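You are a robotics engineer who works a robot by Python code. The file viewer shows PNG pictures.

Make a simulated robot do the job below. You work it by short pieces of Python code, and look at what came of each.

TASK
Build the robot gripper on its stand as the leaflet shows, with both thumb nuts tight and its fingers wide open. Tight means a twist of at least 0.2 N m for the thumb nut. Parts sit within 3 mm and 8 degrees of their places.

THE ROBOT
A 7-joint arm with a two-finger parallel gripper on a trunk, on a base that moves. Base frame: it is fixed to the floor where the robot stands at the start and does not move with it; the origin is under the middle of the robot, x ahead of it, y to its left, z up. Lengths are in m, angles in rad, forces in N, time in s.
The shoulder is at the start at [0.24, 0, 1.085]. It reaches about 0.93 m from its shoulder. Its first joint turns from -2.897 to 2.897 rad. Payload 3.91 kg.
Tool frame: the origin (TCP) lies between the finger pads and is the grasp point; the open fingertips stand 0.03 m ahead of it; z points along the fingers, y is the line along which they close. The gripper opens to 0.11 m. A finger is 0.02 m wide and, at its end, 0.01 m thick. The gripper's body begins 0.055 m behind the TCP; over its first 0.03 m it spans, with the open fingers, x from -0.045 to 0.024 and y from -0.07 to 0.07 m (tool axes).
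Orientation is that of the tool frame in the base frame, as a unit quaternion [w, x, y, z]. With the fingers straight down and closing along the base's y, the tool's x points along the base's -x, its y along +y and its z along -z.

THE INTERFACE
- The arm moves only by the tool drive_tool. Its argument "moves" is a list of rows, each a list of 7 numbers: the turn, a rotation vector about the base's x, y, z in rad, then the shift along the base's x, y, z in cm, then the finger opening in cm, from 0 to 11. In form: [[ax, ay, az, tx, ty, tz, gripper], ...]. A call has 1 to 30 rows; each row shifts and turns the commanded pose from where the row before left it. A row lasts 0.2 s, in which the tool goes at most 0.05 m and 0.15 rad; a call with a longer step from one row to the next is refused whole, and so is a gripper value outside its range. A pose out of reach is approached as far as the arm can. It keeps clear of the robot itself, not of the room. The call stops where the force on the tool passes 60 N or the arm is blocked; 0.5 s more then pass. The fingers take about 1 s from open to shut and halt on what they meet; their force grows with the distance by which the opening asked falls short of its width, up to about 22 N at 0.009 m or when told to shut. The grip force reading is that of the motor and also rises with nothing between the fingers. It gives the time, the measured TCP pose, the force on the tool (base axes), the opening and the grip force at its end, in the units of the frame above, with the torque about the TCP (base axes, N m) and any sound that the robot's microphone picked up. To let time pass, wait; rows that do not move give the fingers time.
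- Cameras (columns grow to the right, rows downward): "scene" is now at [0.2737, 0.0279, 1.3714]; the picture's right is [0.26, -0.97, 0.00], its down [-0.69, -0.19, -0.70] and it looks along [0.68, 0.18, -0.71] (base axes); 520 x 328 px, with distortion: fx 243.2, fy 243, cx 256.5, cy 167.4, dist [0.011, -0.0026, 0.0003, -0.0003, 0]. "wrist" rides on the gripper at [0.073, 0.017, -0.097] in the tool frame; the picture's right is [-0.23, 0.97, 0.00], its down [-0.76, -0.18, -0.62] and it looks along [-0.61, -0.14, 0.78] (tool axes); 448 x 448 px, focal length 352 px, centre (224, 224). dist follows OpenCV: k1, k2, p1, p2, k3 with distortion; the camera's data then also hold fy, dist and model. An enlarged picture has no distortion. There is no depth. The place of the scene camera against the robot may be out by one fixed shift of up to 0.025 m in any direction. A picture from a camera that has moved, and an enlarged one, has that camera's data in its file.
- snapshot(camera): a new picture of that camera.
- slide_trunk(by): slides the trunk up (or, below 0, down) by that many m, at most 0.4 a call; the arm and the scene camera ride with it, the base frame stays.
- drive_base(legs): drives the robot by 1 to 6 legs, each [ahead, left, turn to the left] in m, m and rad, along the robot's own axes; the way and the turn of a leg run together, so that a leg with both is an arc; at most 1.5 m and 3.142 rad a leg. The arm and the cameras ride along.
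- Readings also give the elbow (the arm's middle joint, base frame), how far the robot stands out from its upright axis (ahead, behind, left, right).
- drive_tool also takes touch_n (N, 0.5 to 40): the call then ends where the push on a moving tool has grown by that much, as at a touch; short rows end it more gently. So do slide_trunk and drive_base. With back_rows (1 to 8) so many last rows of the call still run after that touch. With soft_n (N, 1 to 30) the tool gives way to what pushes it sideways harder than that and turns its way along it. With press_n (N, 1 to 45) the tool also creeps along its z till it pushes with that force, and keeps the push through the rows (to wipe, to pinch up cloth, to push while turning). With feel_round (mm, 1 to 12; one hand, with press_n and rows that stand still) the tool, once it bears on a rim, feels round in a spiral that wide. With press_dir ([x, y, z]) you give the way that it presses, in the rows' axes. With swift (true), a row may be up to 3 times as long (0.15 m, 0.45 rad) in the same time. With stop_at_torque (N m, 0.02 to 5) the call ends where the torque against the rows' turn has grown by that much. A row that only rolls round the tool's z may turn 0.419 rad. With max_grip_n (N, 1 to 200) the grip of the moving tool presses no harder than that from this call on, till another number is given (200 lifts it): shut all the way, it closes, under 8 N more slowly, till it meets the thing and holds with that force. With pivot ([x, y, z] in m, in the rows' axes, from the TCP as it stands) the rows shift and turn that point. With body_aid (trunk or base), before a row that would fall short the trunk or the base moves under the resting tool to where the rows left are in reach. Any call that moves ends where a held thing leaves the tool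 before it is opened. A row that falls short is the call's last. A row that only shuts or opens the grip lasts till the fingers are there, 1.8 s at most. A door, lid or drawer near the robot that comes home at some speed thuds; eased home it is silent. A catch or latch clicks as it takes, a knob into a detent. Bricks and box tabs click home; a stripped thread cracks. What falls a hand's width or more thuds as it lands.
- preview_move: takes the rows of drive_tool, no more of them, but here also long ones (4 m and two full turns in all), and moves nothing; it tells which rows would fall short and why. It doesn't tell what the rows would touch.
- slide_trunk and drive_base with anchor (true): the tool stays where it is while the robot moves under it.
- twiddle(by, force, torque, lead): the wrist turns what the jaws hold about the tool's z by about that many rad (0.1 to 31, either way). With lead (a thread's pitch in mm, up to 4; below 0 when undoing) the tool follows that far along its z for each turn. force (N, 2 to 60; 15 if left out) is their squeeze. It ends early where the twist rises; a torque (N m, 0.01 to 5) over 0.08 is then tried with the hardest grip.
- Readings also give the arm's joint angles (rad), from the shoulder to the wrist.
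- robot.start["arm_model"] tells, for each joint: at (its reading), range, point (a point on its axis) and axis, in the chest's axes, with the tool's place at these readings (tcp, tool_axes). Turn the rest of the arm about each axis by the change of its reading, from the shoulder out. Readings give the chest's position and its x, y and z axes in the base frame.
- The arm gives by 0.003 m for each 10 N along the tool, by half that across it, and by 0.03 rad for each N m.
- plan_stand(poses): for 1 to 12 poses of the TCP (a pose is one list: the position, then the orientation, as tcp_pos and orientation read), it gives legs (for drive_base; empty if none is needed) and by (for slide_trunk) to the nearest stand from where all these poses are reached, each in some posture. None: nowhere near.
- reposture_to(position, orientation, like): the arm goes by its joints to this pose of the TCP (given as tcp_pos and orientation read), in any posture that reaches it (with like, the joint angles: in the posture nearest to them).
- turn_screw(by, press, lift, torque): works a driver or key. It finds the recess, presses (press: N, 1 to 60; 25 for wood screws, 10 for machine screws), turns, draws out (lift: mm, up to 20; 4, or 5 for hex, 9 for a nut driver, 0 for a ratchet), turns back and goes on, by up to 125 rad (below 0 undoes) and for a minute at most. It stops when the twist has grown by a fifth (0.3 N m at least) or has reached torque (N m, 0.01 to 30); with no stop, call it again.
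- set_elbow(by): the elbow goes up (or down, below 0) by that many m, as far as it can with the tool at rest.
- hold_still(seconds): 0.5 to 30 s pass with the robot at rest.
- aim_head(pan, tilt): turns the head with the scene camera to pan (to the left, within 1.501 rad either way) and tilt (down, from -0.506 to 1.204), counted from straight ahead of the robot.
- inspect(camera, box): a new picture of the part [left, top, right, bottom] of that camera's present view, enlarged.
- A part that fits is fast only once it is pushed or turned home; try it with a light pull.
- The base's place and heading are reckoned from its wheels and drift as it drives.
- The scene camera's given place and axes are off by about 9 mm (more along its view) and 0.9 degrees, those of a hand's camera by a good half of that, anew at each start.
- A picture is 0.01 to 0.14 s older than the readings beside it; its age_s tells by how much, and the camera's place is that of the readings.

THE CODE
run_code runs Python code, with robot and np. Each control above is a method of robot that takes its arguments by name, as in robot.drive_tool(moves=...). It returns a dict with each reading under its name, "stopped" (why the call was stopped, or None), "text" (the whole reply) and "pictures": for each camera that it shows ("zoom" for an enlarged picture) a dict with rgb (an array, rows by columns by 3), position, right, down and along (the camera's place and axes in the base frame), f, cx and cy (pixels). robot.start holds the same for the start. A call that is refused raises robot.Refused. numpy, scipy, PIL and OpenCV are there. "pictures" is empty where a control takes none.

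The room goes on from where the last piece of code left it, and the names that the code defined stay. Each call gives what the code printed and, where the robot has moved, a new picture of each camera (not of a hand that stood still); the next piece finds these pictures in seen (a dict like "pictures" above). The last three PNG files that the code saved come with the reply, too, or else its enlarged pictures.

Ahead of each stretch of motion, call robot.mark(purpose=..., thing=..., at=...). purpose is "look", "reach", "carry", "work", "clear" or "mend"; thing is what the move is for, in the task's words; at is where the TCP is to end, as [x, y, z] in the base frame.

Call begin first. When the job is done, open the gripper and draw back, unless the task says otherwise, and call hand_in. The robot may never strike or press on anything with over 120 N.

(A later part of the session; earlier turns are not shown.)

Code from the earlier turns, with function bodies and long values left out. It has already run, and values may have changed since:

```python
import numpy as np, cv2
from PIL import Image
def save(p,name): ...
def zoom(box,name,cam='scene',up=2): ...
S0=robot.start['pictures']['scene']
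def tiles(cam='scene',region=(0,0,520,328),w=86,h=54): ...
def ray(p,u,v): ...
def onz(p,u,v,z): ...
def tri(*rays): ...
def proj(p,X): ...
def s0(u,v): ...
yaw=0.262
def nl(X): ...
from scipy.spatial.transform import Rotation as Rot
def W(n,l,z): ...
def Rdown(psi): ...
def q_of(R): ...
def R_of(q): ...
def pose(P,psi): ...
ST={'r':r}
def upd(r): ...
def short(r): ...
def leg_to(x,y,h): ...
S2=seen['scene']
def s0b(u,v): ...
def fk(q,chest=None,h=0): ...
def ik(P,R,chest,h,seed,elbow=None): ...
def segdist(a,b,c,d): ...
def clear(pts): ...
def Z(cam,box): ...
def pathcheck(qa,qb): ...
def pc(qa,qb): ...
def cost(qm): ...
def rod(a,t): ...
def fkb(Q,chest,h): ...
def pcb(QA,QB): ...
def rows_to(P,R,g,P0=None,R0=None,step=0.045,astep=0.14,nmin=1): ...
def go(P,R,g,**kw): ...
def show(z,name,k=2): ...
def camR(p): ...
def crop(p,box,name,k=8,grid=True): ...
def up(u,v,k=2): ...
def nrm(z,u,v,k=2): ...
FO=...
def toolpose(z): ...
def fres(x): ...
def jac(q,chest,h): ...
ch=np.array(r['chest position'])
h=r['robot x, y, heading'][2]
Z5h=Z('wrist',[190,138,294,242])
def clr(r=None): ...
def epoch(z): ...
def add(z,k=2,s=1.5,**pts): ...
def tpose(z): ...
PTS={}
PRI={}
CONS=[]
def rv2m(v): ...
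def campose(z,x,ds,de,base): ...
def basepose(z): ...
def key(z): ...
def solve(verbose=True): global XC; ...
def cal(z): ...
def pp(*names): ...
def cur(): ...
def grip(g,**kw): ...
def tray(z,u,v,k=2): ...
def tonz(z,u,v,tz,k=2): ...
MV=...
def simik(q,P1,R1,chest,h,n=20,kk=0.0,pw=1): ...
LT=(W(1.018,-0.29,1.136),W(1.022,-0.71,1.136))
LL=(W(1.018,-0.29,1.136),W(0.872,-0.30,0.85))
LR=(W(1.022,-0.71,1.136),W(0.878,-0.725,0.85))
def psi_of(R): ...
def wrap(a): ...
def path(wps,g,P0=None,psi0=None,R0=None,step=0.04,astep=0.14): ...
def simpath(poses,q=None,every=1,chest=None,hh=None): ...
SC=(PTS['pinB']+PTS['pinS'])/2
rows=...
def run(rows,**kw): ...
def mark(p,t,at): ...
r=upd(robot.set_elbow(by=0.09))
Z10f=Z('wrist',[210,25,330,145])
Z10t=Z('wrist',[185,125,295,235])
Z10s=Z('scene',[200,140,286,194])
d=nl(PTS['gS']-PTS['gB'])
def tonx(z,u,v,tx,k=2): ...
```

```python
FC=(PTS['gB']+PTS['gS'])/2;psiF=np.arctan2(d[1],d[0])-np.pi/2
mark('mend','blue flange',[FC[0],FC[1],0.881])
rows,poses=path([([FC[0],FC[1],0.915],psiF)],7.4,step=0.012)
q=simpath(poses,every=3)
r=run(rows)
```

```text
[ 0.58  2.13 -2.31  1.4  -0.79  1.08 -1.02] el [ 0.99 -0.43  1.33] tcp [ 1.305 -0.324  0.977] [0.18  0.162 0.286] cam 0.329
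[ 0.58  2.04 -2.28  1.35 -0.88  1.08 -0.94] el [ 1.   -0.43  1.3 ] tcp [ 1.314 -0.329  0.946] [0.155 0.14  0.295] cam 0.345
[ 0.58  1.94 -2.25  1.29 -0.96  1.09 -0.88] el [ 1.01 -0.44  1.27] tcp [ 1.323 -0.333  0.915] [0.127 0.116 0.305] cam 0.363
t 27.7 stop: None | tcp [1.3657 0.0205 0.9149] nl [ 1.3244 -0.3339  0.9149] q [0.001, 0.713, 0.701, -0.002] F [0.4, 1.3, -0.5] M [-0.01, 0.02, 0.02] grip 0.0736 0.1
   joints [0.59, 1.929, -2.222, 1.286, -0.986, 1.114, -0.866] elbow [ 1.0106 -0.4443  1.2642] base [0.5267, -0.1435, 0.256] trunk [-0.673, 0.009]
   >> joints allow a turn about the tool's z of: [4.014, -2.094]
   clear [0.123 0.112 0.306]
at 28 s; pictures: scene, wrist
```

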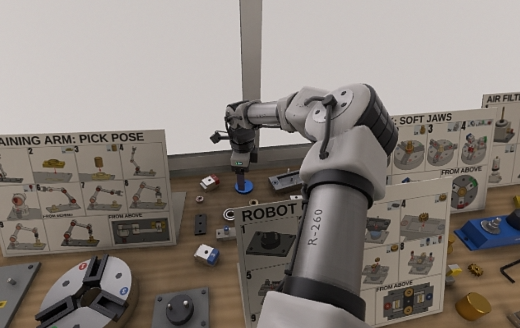

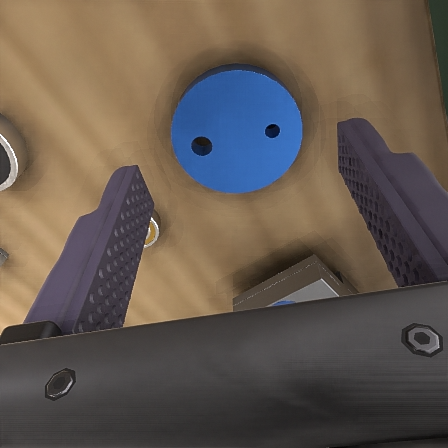

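```python
r=upd(robot.set_elbow(by=0.04));short(r);print(clr())
def hole(z,u,v,rad,k=2,dark=True,nr=48,show_=None):
    """refine the centre of an elliptical edge near (u,v) (display px), radius about rad"""
    im=cv2.GaussianBlur(z['rgb'].astype(np.float32),(0,0),0.8);c=np.array([u,v])/k-0.5;rad=rad/k
    for it in range(3):
        an=np.linspace(0,2*np.pi,nr,endpoint=False);rr=np.linspace(0.6*rad,1.4*rad,81)
        X=(c[0]+np.cos(an)[:,None]*rr).astype(np.float32);Y=(c[1]+np.sin(an)[:,None]*rr).astype(np.float32)
        S=cv2.remap(im,X,Y,cv2.INTER_LINEAR).sum(2);G=np.diff(S,axis=1)*(1 if dark else -1)
        j=G.argmax(1);rj=(rr[j]+rr[j+1])/2;P=np.stack([c[0]+np.cos(an)*rj,c[1]+np.sin(an)*rj],1).astype(np.float32)
        keep=np.ones(nr,bool)
        for _ in range(4):
            (cx,cy),(a,b),th=cv2.fitEllipse(P[keep]);t=np.radians(th);D=P-[cx,cy]
            e=np.abs(np.hypot((D@[np.cos(t),np.sin(t)])/(a/2),(D@[-np.sin(t),np.cos(t)])/(b/2))-1)*rad
            keep=e<max(0.5,np.percentile(e,75))
        c=np.array([cx,cy])
    return ((cx+.5)*k,(cy+.5)*k),(round(a*k,1),round(b*k,1),round(float(np.median(e)),2))
def where(z,X,k=2): return proj(cal(z),X)[0]*k
Z11=Z('wrist',[160,52,315,207])
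o={}
for n,rad in(('gB',58),('gS',40)):
    o[n],info=hole(Z11,*where(Z11,PTS[n]),rad);print(where(Z11,PTS[n]),o[n],info)
add(Z11,**o);solve();FC=(PTS['gB']+PTS['gS'])/2;print(nl(FC),nl(cur()[0]))
rows,poses=path([([FC[0],FC[1],0.889],psiF)],7.2)
rows+=[[0,0,0,0,0,-0.15,7.2]]*8
r=run(rows,touch_n=3)
```

```text
t 28.7 stop: None | tcp [1.3655 0.0206 0.9145] nl [ 1.3242 -0.3338  0.9145] q [0.001, 0.713, 0.701, -0.002] F [0.2, -1.0, 1.0] M [0.0, -0.04, 0.04] grip 0.0736 0.1
   joints [0.452, 2.053, -2.517, 1.288, -0.679, 0.977, -1.004] elbow [ 1.0173 -0.4014  1.2996] base [0.5267, -0.1435, 0.256] trunk [-0.673, 0.009]
[0.149 0.139 0.305]
[233.9386 549.39  ] (243.7636260986328, 549.3151245117188) (111.8, 122.7, 0.17)
[644.124  461.9294] (653.0486450195312, 461.87835693359375) (79.0, 89.1, 0.23)
rms 0.33 wrist [-0.0055 -0.0073  0.0067 -0.0027  0.0022 -0.0046  0.0097  0.0009] sd [0.0005 0.0002 0.0008 0.0016 0.0015 0.0014] scene [-0.0083  0.0045  0.023  -0.0037  0.0033 -0.0087]
ep {0: array([ 0.0032, -0.001 , -0.0008]), 1: array([ 0.0032, -0.001 , -0.0008]), 2: array([0., 0., 0.])}
[ 1.3237 -0.333   0.8604] [ 1.3238 -0.3326  0.9149]
t 32.0 stop: stopped in row 9: the force on the tool changed by as much as was asked; the commanded pose now lies on the row's line, as far along as the tool got | tcp [1.3638 0.0203 0.8801] nl [ 1.3225 -0.3336  0.8801] q [-0.002, 0.711, 0.703, 0.002] F [-0.5, 0.9, -0.1] M [-0.02, -0.04, -0.01] grip 0.0712 0.1
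   joints [0.581, 1.869, -2.246, 1.274, -1.016, 1.061, -0.862] elbow [ 1.0191 -0.4441  1.2441] base [0.5267, -0.1435, 0.256] trunk [-0.674, 0.009]
   >> joints allow a turn about the tool's z of: [4.014, -2.094]
   >> stopped in row 9: the force on the tool changed by as much as was asked; the commanded pose now lies on the row's line, as far along as the tool got
   clear [0.104 0.094 0.309]
at 32 s; pictures: scene, wrist, 126_zoom.png
```

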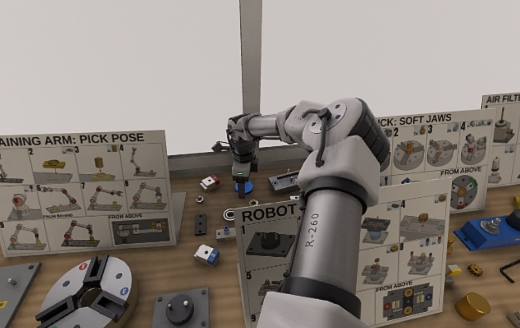

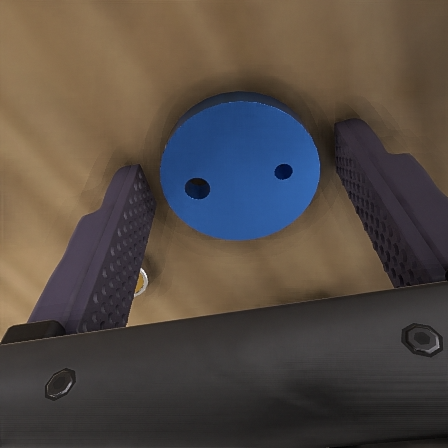

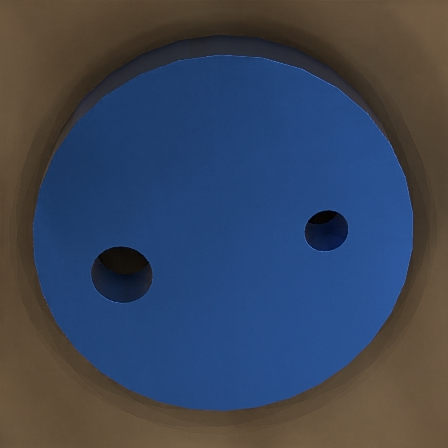

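```python
r=grip(0)
Za=Z('wrist',[140,70,340,270])
r=run([[0,0,0,0,0,0.4,0],[0,0,0,0,0,0.8,0],[0,0,0,0,0,1.0,0],[0,0,0,0,0,1.0,0]])
Zb=Z('wrist',[140,70,340,270]);show(Za,'a.png');show(Zb,'b.png')
```

```text
t 33.1 stop: None | tcp [1.3639 0.0203 0.8801] nl [ 1.3226 -0.3337  0.8801] q [-0.002, 0.711, 0.703, 0.002] F [-0.5, 0.8, 0.0] M [-0.03, -0.01, 0.01] grip 0.0568 22.1
   joints [0.581, 1.871, -2.248, 1.274, -1.016, 1.059, -0.862] elbow [ 1.0191 -0.4441  1.2441] base [0.5267, -0.1435, 0.256] trunk [-0.674, 0.009]
   >> mean force: [0.19, 0.1, 0.12]
   >> joints allow a turn about the tool's z of: [4.014, -2.094]
t 34.5 stop: None | tcp [1.3654 0.0202 0.9119] nl [ 1.324  -0.3341  0.9119] q [-0.002, 0.711, 0.703, 0.002] F [-0.5, -0.5, -0.1] M [-0.01, -0.01, -0.03] grip 0.0568 22.4
   joints [0.628, 1.881, -2.138, 1.292, -1.072, 1.148, -0.84] elbow [ 1.0058 -0.4553  1.2474] base [0.5267, -0.1435, 0.256] trunk [-0.674, 0.009]
   >> joints allow a turn about the tool's z of: [4.014, -2.094]
   clear [0.111 0.099 0.305]
at 34 s; pictures: scene, wrist, a.png, b.png
```

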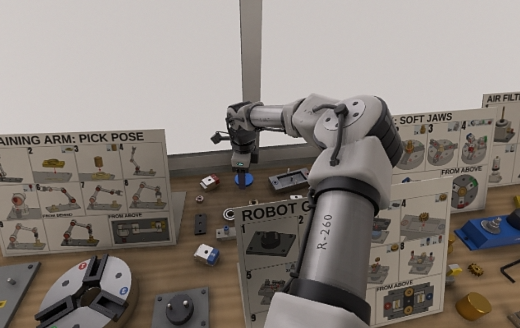

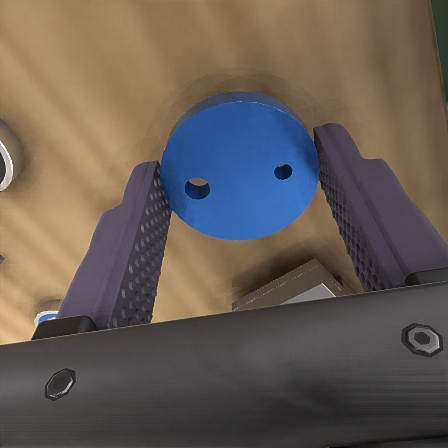

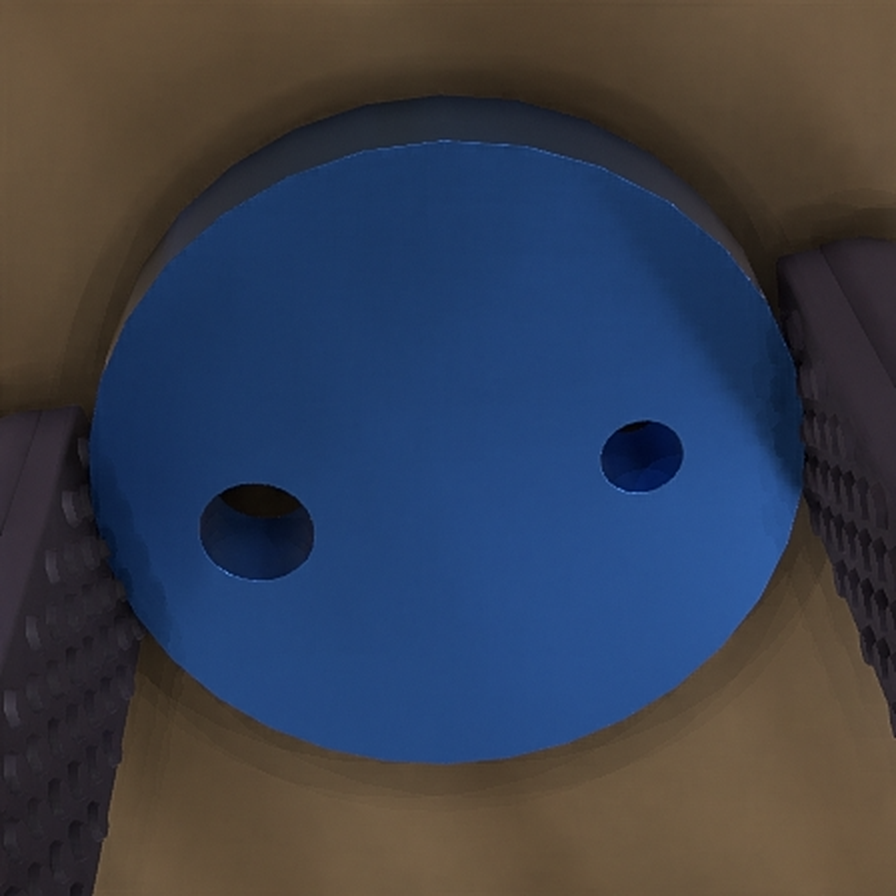

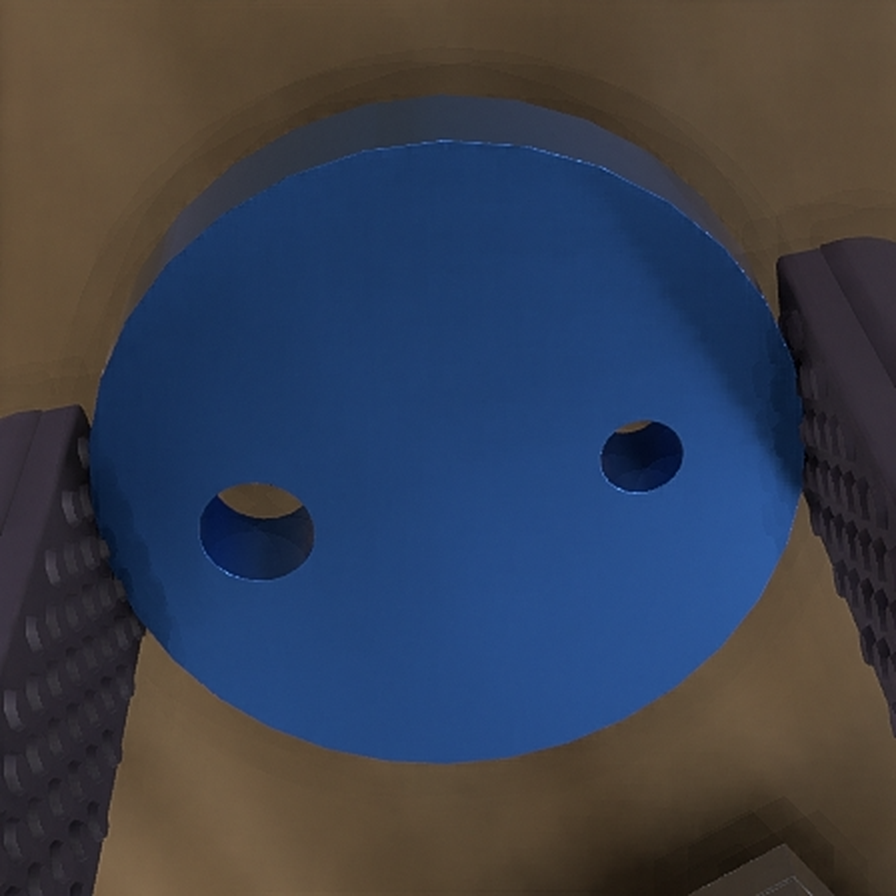

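```python
MV+=[([0.452,2.053,-2.517,1.288,-0.679,0.977,-1.004],[0.581,1.869,-2.246,1.274,-1.016,1.061,-0.862],9),([0.581,1.871,-2.248,1.274,-1.016,1.059,-0.862],[0.628,1.881,-2.138,1.292,-1.072,1.148,-0.84],4),([0.576,2.161,-2.318,1.412,-0.763,1.073,-1.044],[0.59,1.929,-2.222,1.286,-0.986,1.114,-0.866],7)]
bst=[]
for pw in (3,5,7,11):
  for k0 in (0,0.1,0.2,0.4):
   for k1 in (0,3,6):
    o=[]
    for a,b,n in MV:
        pts,Rt=fk(b,ch,h);ln=np.linalg.norm(pts[7]-fk(a,ch,h)[0][7]);q=simik(a,pts[7],Rot.from_matrix(Rt),ch,h,n=12,kk=k1+k0*n/ln,pw=pw)[-1];o.append(q[1]-b[1])
    bst.append((np.abs(o).max(),pw,k0,k1,np.round(o,3)))
bst.sort(key=lambda x:x[0]);[print(b) for b in bst[:3]]
_,PW,K0,K1,_=bst[0]
def simpath(poses,q=None,every=1,chest=None,hh=None):
    r=ST['r'];q=np.array(r['joint angles']) if q is None else q
    chest=np.array(r['chest position']) if chest is None else chest;hh=r['robot x, y, heading'][2] if hh is None else hh
    for i,(P,R) in enumerate(poses[1:]):
        ln=np.linalg.norm(P-jac(q,chest,hh)[1])+1e-6
        q=simik(q,P,R,chest,hh,n=3,kk=K1+K0/ln,pw=PW)[-1];pts,Rt=fk(q,chest,hh)
        cam=pts[7]+Rt@np.array([0.10,0.02,-0.145]);dc=min(segdist(cam,cam,*e) for e in (LT,LL,LR))
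        if i%every==0 or i==len(poses)-2: print(np.round(q,2),'el',np.round(nl(pts[3]),2),'tcp',np.round(nl(pts[7]),3),np.array(clear(pts)),'cam',round(dc,3))
    return q
rows,poses=path([(W(1.315,-0.32,0.97),-1.78),(W(1.22,-0.235,1.04),-1.2),(W(1.08,-0.16,1.04),-0.4)],0)
q=simpath(poses,every=2)
```

```text
(np.float64(0.03741677920266229), 5, 0.1, 3, array([ 0.024,  0.012,  0.032,  0.005, -0.004, -0.013, -0.037]))
(np.float64(0.043005601134400884), 7, 0.1, 6, array([ 0.043, -0.003,  0.015, -0.009,  0.003, -0.007, -0.038]))
(np.float64(0.045512097658380046), 11, 0.2, 3, array([ 0.046,  0.025,  0.045, -0.   , -0.013,  0.003, -0.03 ]))
[ 0.65  1.92 -2.06  1.32 -1.08  1.22 -0.84] el [ 1.   -0.46  1.26] tcp [ 1.32  -0.327  0.95 ] [0.125 0.114 0.302] cam 0.352
[ 0.72  1.97 -1.89  1.47 -1.12  1.32 -0.91] el [ 0.98 -0.47  1.29] tcp [ 1.288 -0.291  1.007] [0.152 0.138 0.27 ] cam 0.31
[ 0.78  1.98 -1.74  1.65 -1.17  1.38 -1.01] el [ 0.97 -0.48  1.29] tcp [ 1.244 -0.252  1.035] [0.163 0.145 0.229] cam 0.266
[ 0.81  1.95 -1.64  1.81 -1.22  1.42 -1.11] el [ 0.96 -0.49  1.29] tcp [ 1.198 -0.221  1.04 ] [0.159 0.139 0.193] cam 0.229
[ 0.83  1.91 -1.56  1.97 -1.25  1.45 -1.22] el [ 0.96 -0.5   1.28] tcp [ 1.152 -0.193  1.04 ] [0.15  0.129 0.165] cam 0.205
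[ 0.83  1.87 -1.49  2.11 -1.27  1.49 -1.33] el [ 0.97 -0.5   1.26] tcp [ 1.104 -0.169  1.04 ] [0.14  0.12  0.148] cam 0.195
[ 0.82  1.85 -1.46  2.17 -1.28  1.5  -1.39] el [ 0.97 -0.5   1.26] tcp [ 1.08 -0.16  1.04] [0.134 0.116 0.144] cam 0.195
at 34 s; pictures: none, as the robot has not moved
```

```python
mark('carry','blue flange',[SC[0],SC[1],0.91])
rows,poses=path([(W(1.315,-0.32,0.97),-1.78),(W(1.22,-0.235,1.04),-1.2),(W(1.08,-0.16,1.035),-0.4),(W(1.02,-0.155,1.01),-0.1)],0,step=0.035)
q=simpath(poses,every=20)
r=run(rows)
```

```text
[ 0.65  1.91 -2.07  1.31 -1.08  1.21 -0.84] el [ 1.   -0.46  1.26] tcp [ 1.321 -0.328  0.945] [0.123 0.111 0.303] cam 0.354
[ 0.84  1.78 -1.47  2.37 -1.35  1.49 -1.52] el [ 0.97 -0.51  1.24] tcp [ 1.02  -0.155  1.01 ] [0.113 0.088 0.135] cam 0.19
t 37.9 stop: None | tcp [1.0253 0.1165 1.0095] nl [ 1.0205 -0.153   1.0095] q [0.001, -0.082, 0.997, -0.002] F [-0.2, -0.8, -1.0] M [-0.01, 0.04, -0.01] grip 0.0568 22.3
   joints [0.841, 1.822, -1.485, 2.372, -1.337, 1.452, -1.522] elbow [ 0.9693 -0.5108  1.2485] base [0.5267, -0.1435, 0.256] trunk [-0.674, 0.009]
   >> joints allow a turn about the tool's z of: [4.538, -1.396]
   clear [0.126 0.093 0.137]
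at 38 s; pictures: scene, wrist
```

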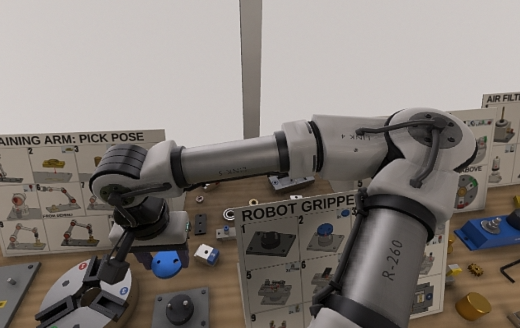

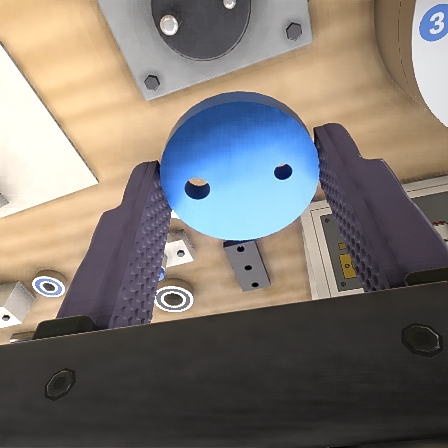

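```python
Z12=Z('wrist',[130,0,320,190]);Z12s=Z('scene',[140,274,226,328])
r=upd(robot.set_elbow(by=0.11));short(r);print(clr())
rows,poses=path([([SC[0],SC[1],0.975],0.008)],0,step=0.03)
q=simpath(poses,every=20)
r=run(rows)
Z13=Z('wrist',[135,0,335,200]);show(Z12,'a.png');show(Z13,'b.png')
```

```text
t 39.1 stop: None | tcp [1.0256 0.1167 1.0097] nl [ 1.0208 -0.1529  1.0097] q [0.001, -0.081, 0.997, -0.001] F [-0.5, -0.4, -0.3] M [-0.01, 0.01, 0.0] grip 0.0568 22.1
   joints [0.846, 2.162, -1.625, 2.372, -1.168, 1.127, -1.63] elbow [ 0.9354 -0.4749  1.3587] base [0.5267, -0.1435, 0.256] trunk [-0.674, 0.009]
[0.221 0.128 0.136]
[ 0.85  2.09 -1.62  2.44 -1.26  1.15 -1.59] el [ 0.94 -0.49  1.33] tcp [ 0.998 -0.156  0.992] [0.204 0.114 0.135] cam 0.192
[ 0.85  2.02 -1.64  2.52 -1.35  1.17 -1.55] el [ 0.95 -0.49  1.31] tcp [ 0.975 -0.159  0.975] [0.185 0.102 0.134] cam 0.194
t 39.9 stop: None | tcp [0.982  0.0984 0.9741] nl [ 0.974  -0.1593  0.9741] q [0.002, -0.134, 0.991, 0.002] F [0.7, -0.8, -1.1] M [-0.01, 0.0, 0.01] grip 0.0568 21.9
   joints [0.855, 1.955, -1.614, 2.522, -1.379, 1.234, -1.527] elbow [ 0.9557 -0.5038  1.2941] base [0.5267, -0.1435, 0.256] trunk [-0.674, 0.009]
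   >> joints allow a turn about the tool's z of: [4.538, -1.396]
   clear [0.168 0.096 0.134]
at 40 s; pictures: scene, wrist, a.png, b.png
```

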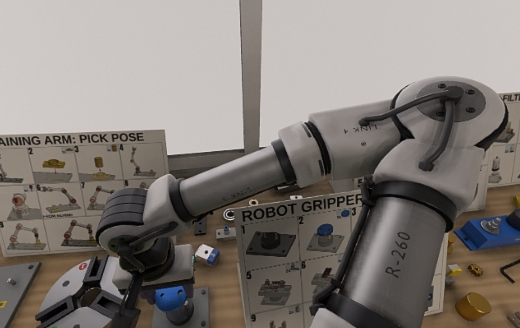

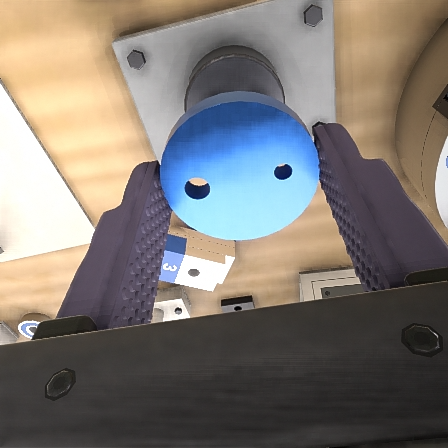

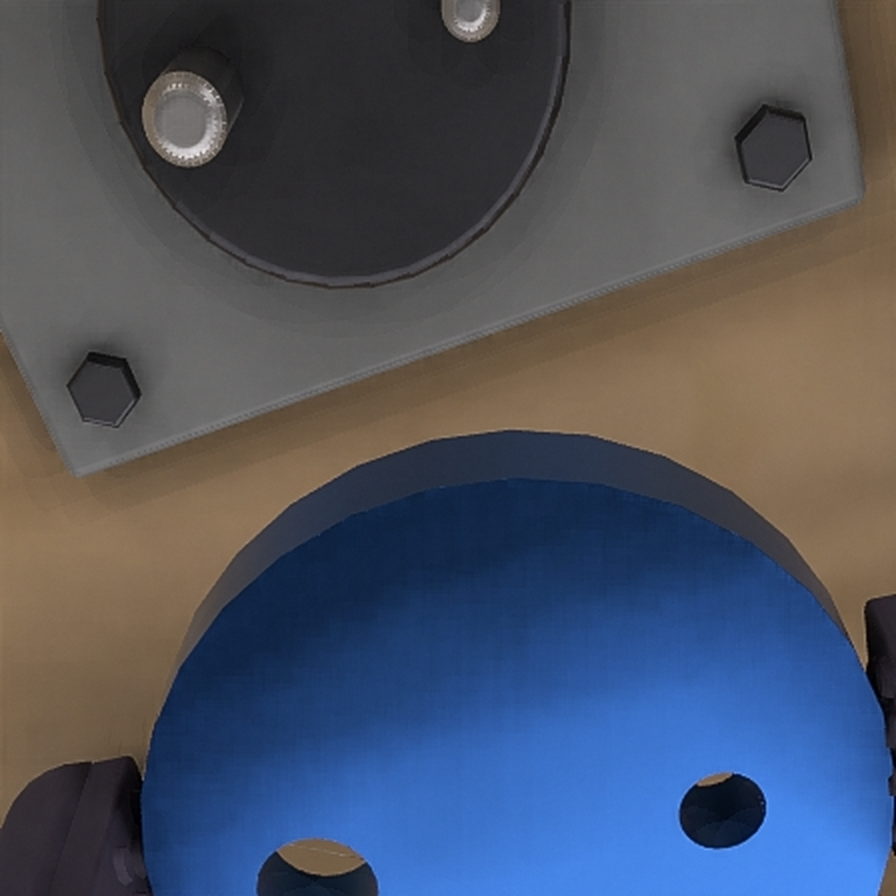

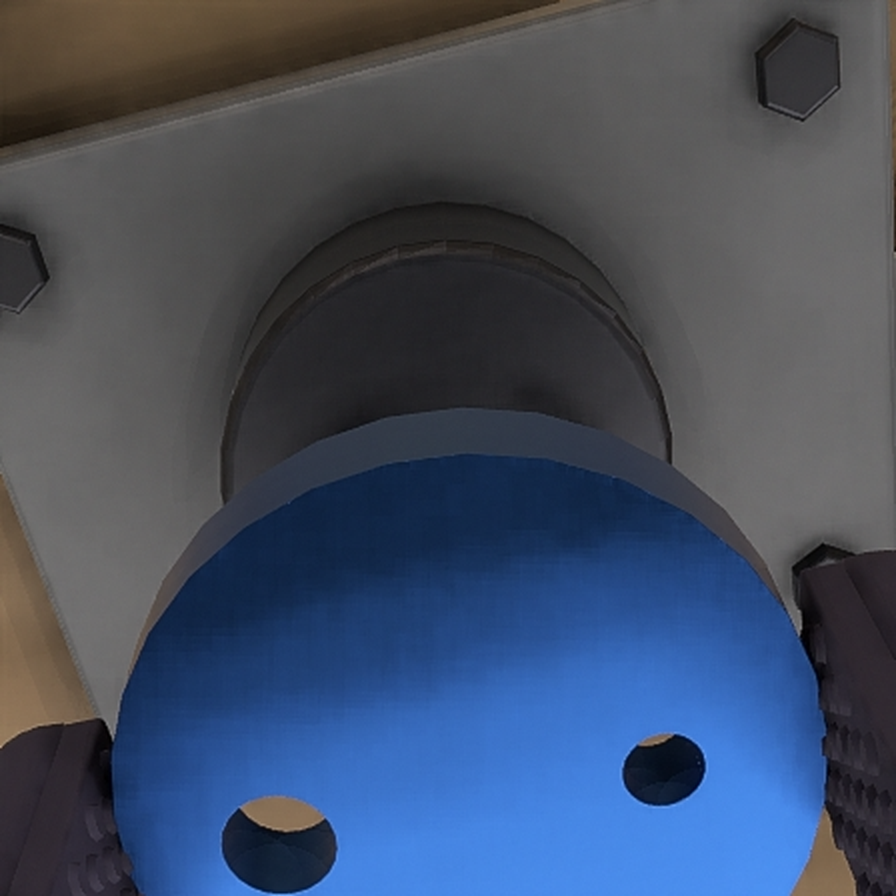

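```python
Z13a=Z('wrist',[96,20,176,100]);Z13b=Z('wrist',[273,0,353,80]);Z13c=Z('wrist',[170,110,310,250])
show(Z12s,'c.png')
Image.fromarray(np.hstack([cv2.resize(z['rgb'],None,fx=2,fy=2,interpolation=cv2.INTER_CUBIC) for z in (Z13a,Z13b)])).save('a.png')
a,i1=hole(Z13c,*(np.array([(197.3-170),(188.3-110)])*6.4),76);b,i2=hole(Z13c,*(np.array([(283.2-170),(171.6-110)])*6.4),55);print(a,i1,b,i2)
for tz in (0.0195,0.02,0.0205):
    A=tonz(Z13c,*a,tz);B=tonz(Z13c,*b,tz);print(A,B,np.linalg.norm(A-B))
```

```text
(175.0456085205078, 504.7032775878906) (137.2, 165.3, 0.24) (724.58544921875, 395.8631591796875) (100.6, 120.0, 0.18)
[ 0.0002 -0.0158  0.0195] [0.0004 0.0161 0.0195] 0.031847622945410596
[-0.0001 -0.0159  0.02  ] [0.0001 0.0161 0.02  ] 0.03199266601158458
[-0.0004 -0.016   0.0205] [-0.0002  0.0161  0.0205] 0.03213770907775857
at 40 s; pictures: c.png, a.png
```

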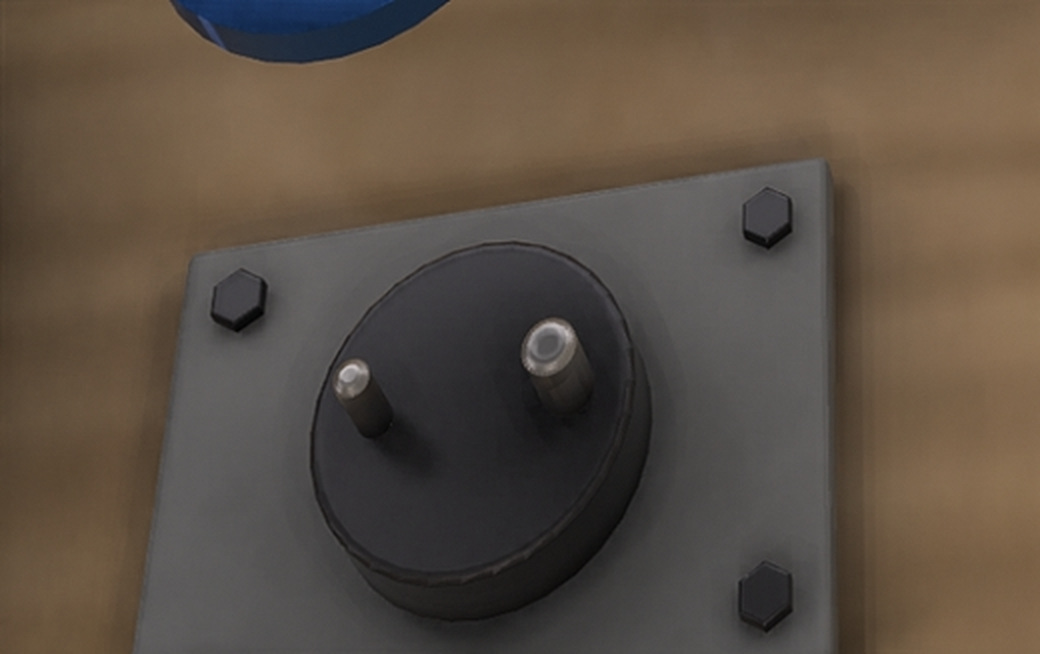

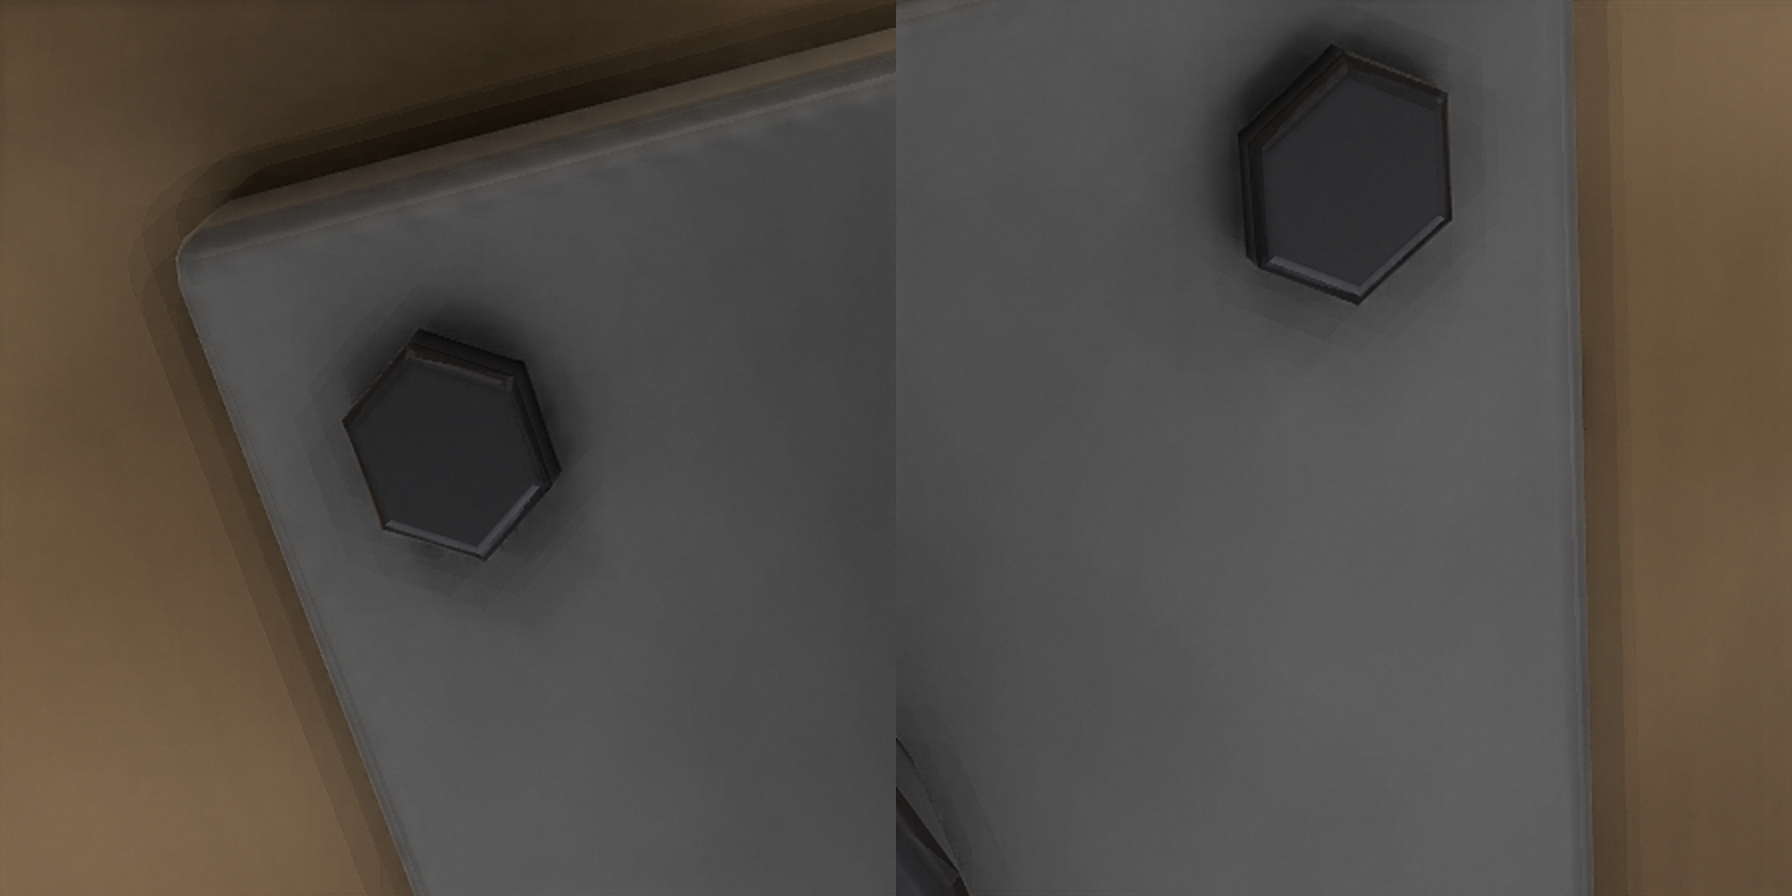

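```python
add(Z12,pinB=(186,119),pinS=(470,13),bBR=(104,391),bBL=(774,149.5));add(Z12s,pinB=(548,345),pinS=(351,376),bBL=(238,296),bBR=(767,213),bFR=(765,592))
add(Z13a,s=2.5,bFR=(446,454));add(Z13b,s=2.5,bFL=(459,183))
for n in ('fB','fS','gB','gS'): PRI[n]=(0.860,0.0004)
CONS[:]=[lambda D:(D['bFL']+D['bBR']-D['bFR']-D['bBL'])/0.0001,lambda D:np.array([D['bFL'][2]-D['bFR'][2],D['bFL'][2]-D['bBL'][2],D['pinB'][2]-D['pinS'][2]])/0.0001,
 lambda D:((D['pinB']+D['pinS'])/2-(D['bFL']+D['bBR'])/2)[:2]/0.0002,lambda D:(np.linalg.norm(D['pinB']-D['pinS'])-0.032)/0.0001]
solve();pp('pinB','pinS','bFL','bFR','bBL','bBR')
SC=(PTS['pinB']+PTS['pinS'])/2;d=nl(PTS['bFL']+PTS['bBL']-PTS['bFR']-PTS['bBR']);PSS=np.arctan2(d[1],d[0])-np.pi/2
P,R=cur();print(nl(SC),PSS,nl(P),psi_of(R),(R*Rdown(yaw+psi_of(R)).inv()).as_rotvec(),nl(P+R.apply([0,0.0001,0.03])))
```

```text
rms 0.42 wrist [-0.0056 -0.0074  0.0069 -0.0027  0.0029 -0.0042  0.0097  0.0009] sd [0.0004 0.0002 0.0006 0.0012 0.0013 0.0012] scene [-0.0094  0.0041  0.0237 -0.0046  0.0047 -0.0095]
ep {0: array([ 0.0031, -0.0009, -0.0016]), 1: array([ 0.0031, -0.0009, -0.0016]), 2: array([0., 0., 0.])}
pinB [ 0.9758 -0.1747  0.9003] [0.5 0.4 0.8]
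pinS [ 0.9758 -0.1428  0.9003] [0.5 0.4 0.8]
bFL [ 0.9447 -0.1119  0.8637] [0.6 0.5 0.8]
bFR [ 0.945  -0.2058  0.8637] [0.5 0.4 0.8]
bBL [ 1.0065 -0.1118  0.8637] [0.6 0.5 0.8]
bBR [ 1.0068 -0.2057  0.8637] [0.5 0.4 0.8]
[ 0.9758 -0.1588  0.9003] 0.003070314723007117 [ 0.9741 -0.1589  0.9746] 0.00685474887306281 [ 0.0039 -0.0032 -0.    ] [ 0.9742 -0.1587  0.9446]
at 40 s; pictures: none, as the robot has not moved
```

```python
rows,poses=path([([SC[0],SC[1],0.936],PSS)],0,step=0.045);r=run(rows)
r=upd(robot.set_elbow(by=0.1));short(r);print(clr())
def zat(X,half=40,cam='wrist'):
    p=dict(robot.snapshot(camera=cam)['pictures'][cam]);p['r']=ST['r'];p['cam']=cam
    u,v=proj(cal(p),X)[0];Wd,Hd=(448,448) if cam=='wrist' else (520,328);hy=half*Hd/Wd
    u=np.clip(u,half,Wd-half);v=np.clip(v,hy,Hd-hy);return Z(cam,[u-half,v-hy,u+half,v+hy])
def overlay(z,pts,k=2,col=(255,0,0)):
    im=cv2.resize(z['rgb'],None,fx=k,fy=k,interpolation=cv2.INTER_CUBIC)
    for X in pts:
        u,v=where(z,X,k)-0.5;cv2.drawMarker(im,(int(round(u)),int(round(v))),col,cv2.MARKER_CROSS,14,1)
    return im
def bolts(names=('bFR','bFL')):
    zs=[zat(PTS[n]) for n in names];Image.fromarray(np.hstack([overlay(z,[PTS[n]]) for z,n in zip(zs,names)])).save('a.png')
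    for z,n in zip(zs,names): print(n,where(z,PTS[n]))
    return zs
ZB=bolts()
```

```text
t 40.6 stop: None | tcp [0.9837 0.0991 0.9344] nl [ 0.9758 -0.1591  0.9344] q [-0.004, -0.135, 0.991, -0.003] F [-0.6, -0.3, -0.5] M [0.01, -0.01, 0.02] grip 0.0568 21.5
   joints [0.813, 1.841, -1.724, 2.508, -1.52, 1.267, -1.489] elbow [ 0.9737 -0.503   1.2455] base [0.5267, -0.1435, 0.256] trunk [-0.674, 0.009]
   >> joints allow a turn about the tool's z of: [4.538, -1.396]
   clear [0.122 0.061 0.134]
t 41.6 stop: None | tcp [0.9836 0.0991 0.9348] nl [ 0.9757 -0.159   0.9348] q [-0.004, -0.134, 0.991, -0.003] F [1.1, -0.9, -0.9] M [-0.01, 0.01, 0.02] grip 0.0568 22.3
   joints [0.733, 2.157, -1.868, 2.508, -1.396, 0.944, -1.527] elbow [ 0.9595 -0.4506  1.3498] base [0.5267, -0.1435, 0.256] trunk [-0.674, 0.009]
[0.206 0.093 0.135]
bFR [449.1338 450.6221]
bFL [451.6117 304.7146]
at 42 s; pictures: scene, wrist, a.png
```

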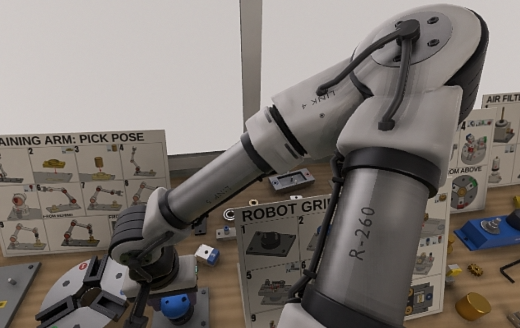

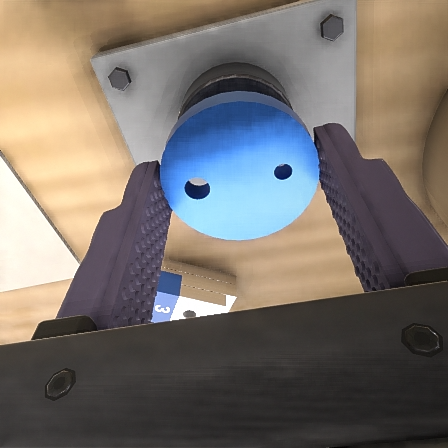

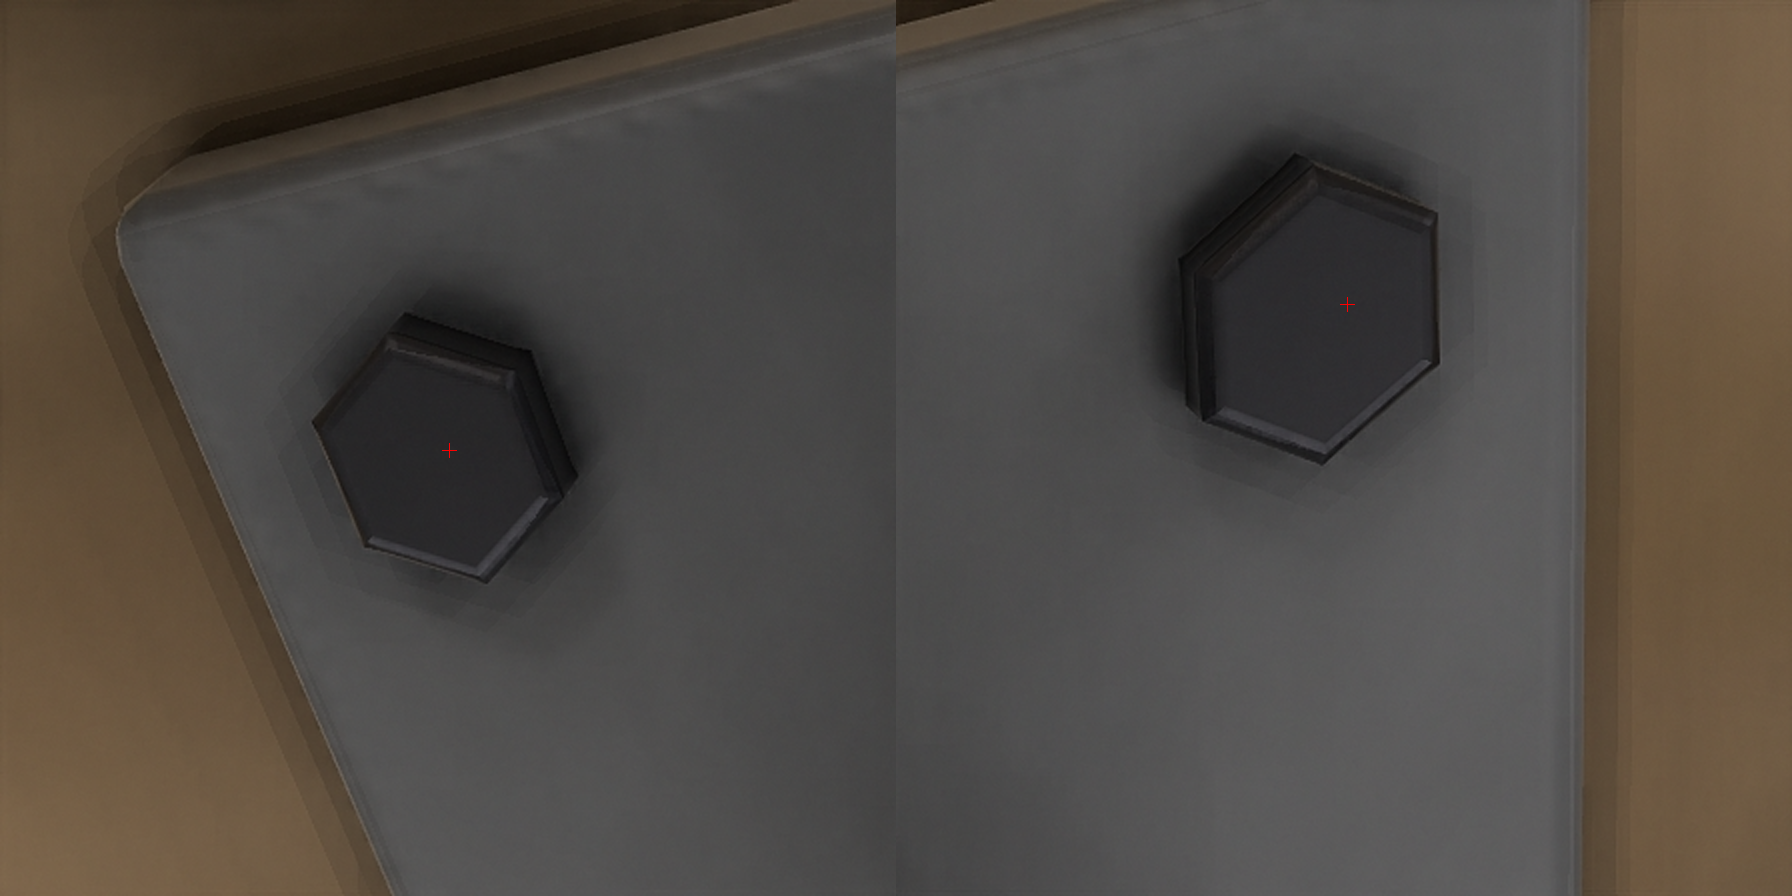

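```python
add(ZB[0],s=2.5,bFR=(437,461));add(ZB[1],s=2.5,bFL=(425,321));solve(False)
SC=(PTS['pinB']+PTS['pinS'])/2
P,R=cur();print(nl(SC),nl(P),psi_of(R),(R*Rdown(yaw+psi_of(R)).inv()).as_rotvec(),nl(P+R.apply([0,0.0001,0.03])))
rows,poses=path([([SC[0],SC[1],0.932],PSS)],0);print(rows)
rows+=[[0,0,0,0,0,-2.3,0]]
r=run(rows,touch_n=6)
```

```text
[ 0.9759 -0.159   0.9001] [ 0.9763 -0.1587  0.9361] 0.006100181197318921 [-0.0065  0.0061 -0.    ] [ 0.976  -0.1587  0.9061]
[[0.006533019199301552, -0.006068914475065984, -0.003012030558172183, -0.02759474660738448, -0.04234044855652569, -0.40646426980260886, 0.0]]
t 43.2 stop: None | tcp [0.9827 0.0996 0.9105] nl [ 0.975  -0.1583  0.9105] q [0.001, -0.133, 0.991, 0.002] F [0.6, 1.3, 2.8] M [-0.08, -0.05, 0.03] grip 0.0568 22.3
   joints [0.721, 2.026, -1.916, 2.508, -1.557, 1.004, -1.449] elbow [ 0.9785 -0.4654  1.3076] base [0.5267, -0.1435, 0.256] trunk [-0.674, 0.009]
   >> joints allow a turn about the tool's z of: [4.363, -1.571]
   clear [0.17  0.067 0.134]
at 43 s; pictures: scene, wrist
```

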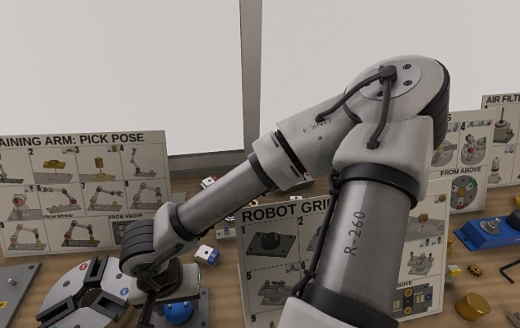

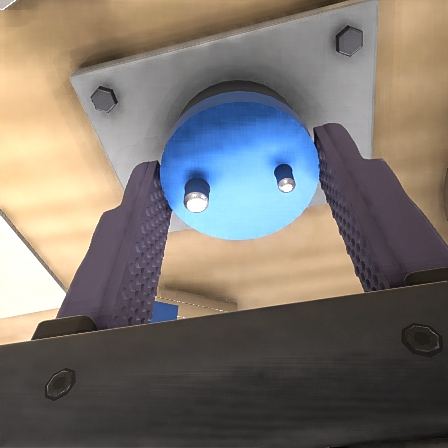

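```python
mark('clear','blue flange',[SC[0],SC[1],0.97])
r=grip(7.2)
X,e=tri(ray(S0,422,16),ray(S2,368.5,66));print(nl(X),e)
for uv in [(147,261),(256,250)]: print(uv,nl(onz(cal(dict(Z5h,f=351.9,cx=224,cy=224)),*uv,0.852)))
HC=(PTS['hB']+PTS['hR'])/2;d=nl(PTS['hR']-PTS['hB']);psiH=np.arctan2(d[1],d[0]);print(nl(HC),np.degrees(psiH));pp('hAx','hSF','hSB')
rows,poses=path([([SC[0],SC[1],0.96],-0.1),(W(1.02,-0.17,1.08),-0.9),(W(1.10,-0.24,1.19),-2.2),(W(1.19,-0.44,1.21),-4.2)],8,step=0.045,astep=0.145)
print(len(rows));q=simpath(poses,every=3)
```

```text
t 44.0 stop: None | tcp [0.9835 0.0983 0.91  ] nl [ 0.9754 -0.1598  0.91  ] q [0.001, -0.133, 0.991, 0.002] F [0.6, -0.3, -0.1] M [0.0, 0.01, 0.02] grip 0.0719 0.2
   joints [0.723, 2.026, -1.92, 2.51, -1.559, 1.002, -1.45] elbow [ 0.9776 -0.468   1.3055] base [0.5267, -0.1435, 0.256] trunk [-0.674, 0.009]
   >> mean force: [0.5, 0.58, 1.37]
   >> joints allow a turn about the tool's z of: [4.363, -1.571]
[ 1.2753 -0.6368  1.126 ] [0.0005257481028192049, 0.0005257481028192491]
(147, 261) [ 1.1267 -0.6208  0.852 ]
(256, 250) [ 1.3214 -0.6229  0.852 ]
[ 1.3154 -0.4895  0.8808] -78.20792411490164
hAx [ 1.3154 -0.4894  0.8873] [0.4 0.5 0.6]
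hSF [ 1.2897 -0.4948  0.9   ] [0.4 0.5 0.6]
hSB [ 1.3411 -0.4842  0.8998] [0.4 0.5 0.6]
30
[ 0.81  2.03 -1.73  2.52 -1.41  1.11 -1.44] el [ 0.96 -0.49  1.32] tcp [ 0.976 -0.159  0.954] [0.185 0.091 0.133] cam 0.195
[ 0.93  2.01 -1.44  2.44 -1.19  1.32 -1.15] el [ 0.93 -0.51  1.32] tcp [ 0.994 -0.163  1.035] [0.198 0.135 0.128] cam 0.222
[ 0.96  2.01 -1.33  2.32 -1.09  1.44 -0.83] el [ 0.92 -0.52  1.32] tcp [ 1.022 -0.171  1.084] [0.206 0.165 0.119] cam 0.234
[ 0.99  2.03 -1.25  2.2  -1.02  1.54 -0.52] el [ 0.91 -0.52  1.33] tcp [ 1.049 -0.186  1.131] [0.218 0.198 0.108] cam 0.25
[ 1.03  2.05 -1.21  2.07 -0.98  1.62 -0.22] el [ 0.9  -0.53  1.34] tcp [ 1.076 -0.212  1.17 ] [0.231 0.222 0.103] cam 0.267
[ 1.07  2.07 -1.22  1.97 -0.97  1.66  0.08] el [ 0.89 -0.53  1.34] tcp [ 1.101 -0.241  1.19 ] [0.239 0.233 0.11 ] cam 0.28
[ 1.1   2.08 -1.25  1.89 -0.99  1.68  0.4 ] el [ 0.88 -0.53  1.34] tcp [ 1.123 -0.273  1.198] [0.244 0.235 0.123] cam 0.293
[ 1.13  2.08 -1.28  1.81 -1.01  1.7   0.7 ] el [ 0.87 -0.54  1.34] tcp [ 1.144 -0.311  1.203] [0.248 0.236 0.143] cam 0.311
[ 1.16  2.07 -1.32  1.71 -1.03  1.72  1.  ] el [ 0.86 -0.55  1.34] tcp [ 1.163 -0.355  1.207] [0.251 0.235 0.161] cam 0.316
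[ 1.19  2.07 -1.36  1.61 -1.06  1.74  1.29] el [ 0.86 -0.55  1.34] tcp [ 1.18  -0.405  1.21 ] [0.253 0.233 0.177] cam 0.308
[ 1.2   2.06 -1.39  1.53 -1.08  1.75  1.47] el [ 0.86 -0.55  1.33] tcp [ 1.19 -0.44  1.21] [0.253 0.231 0.186] cam 0.297
at 44 s; pictures: scene, wrist
```

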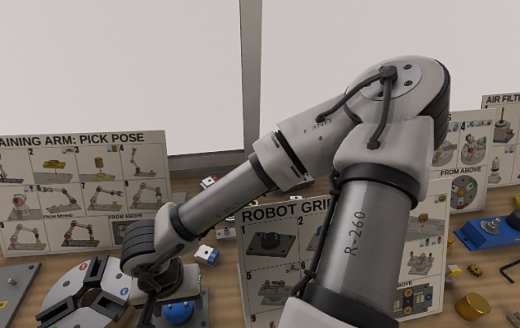

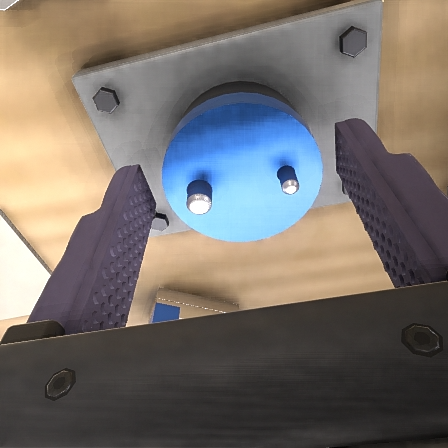

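```python
Z14=Z('wrist',[80,10,380,310]);show(Z14,'a.png')
mark('reach','housing',[HC[0],HC[1],0.889])
rows,poses=path([([SC[0],SC[1],0.96],-0.1),(W(1.02,-0.15,1.09),-0.9),(W(1.11,-0.21,1.20),-2.2),(W(1.19,-0.44,1.21),-4.2)],8,step=0.045,astep=0.147)
print(len(rows),robot.preview_move(moves=rows)['text'])
r=run(rows)
```

```text
29 every row is in reach
t 50.3 stop: None | tcp [ 1.2634 -0.1175  1.2089] nl [ 1.1899 -0.4407  1.2089] q [0.0, 0.922, -0.388, -0.002] F [0.7, -0.9, 0.3] M [-0.03, -0.01, 0.0] grip 0.0801 0.1
   joints [1.194, 2.053, -1.382, 1.524, -1.084, 1.759, 1.477] elbow [ 0.8529 -0.5547  1.3325] base [0.5267, -0.1435, 0.256] trunk [-0.674, 0.009]
   >> joints allow a turn about the tool's z of: [0.698, -4.538]
   clear [0.25  0.228 0.186]
at 50 s; pictures: scene, wrist, a.png
```

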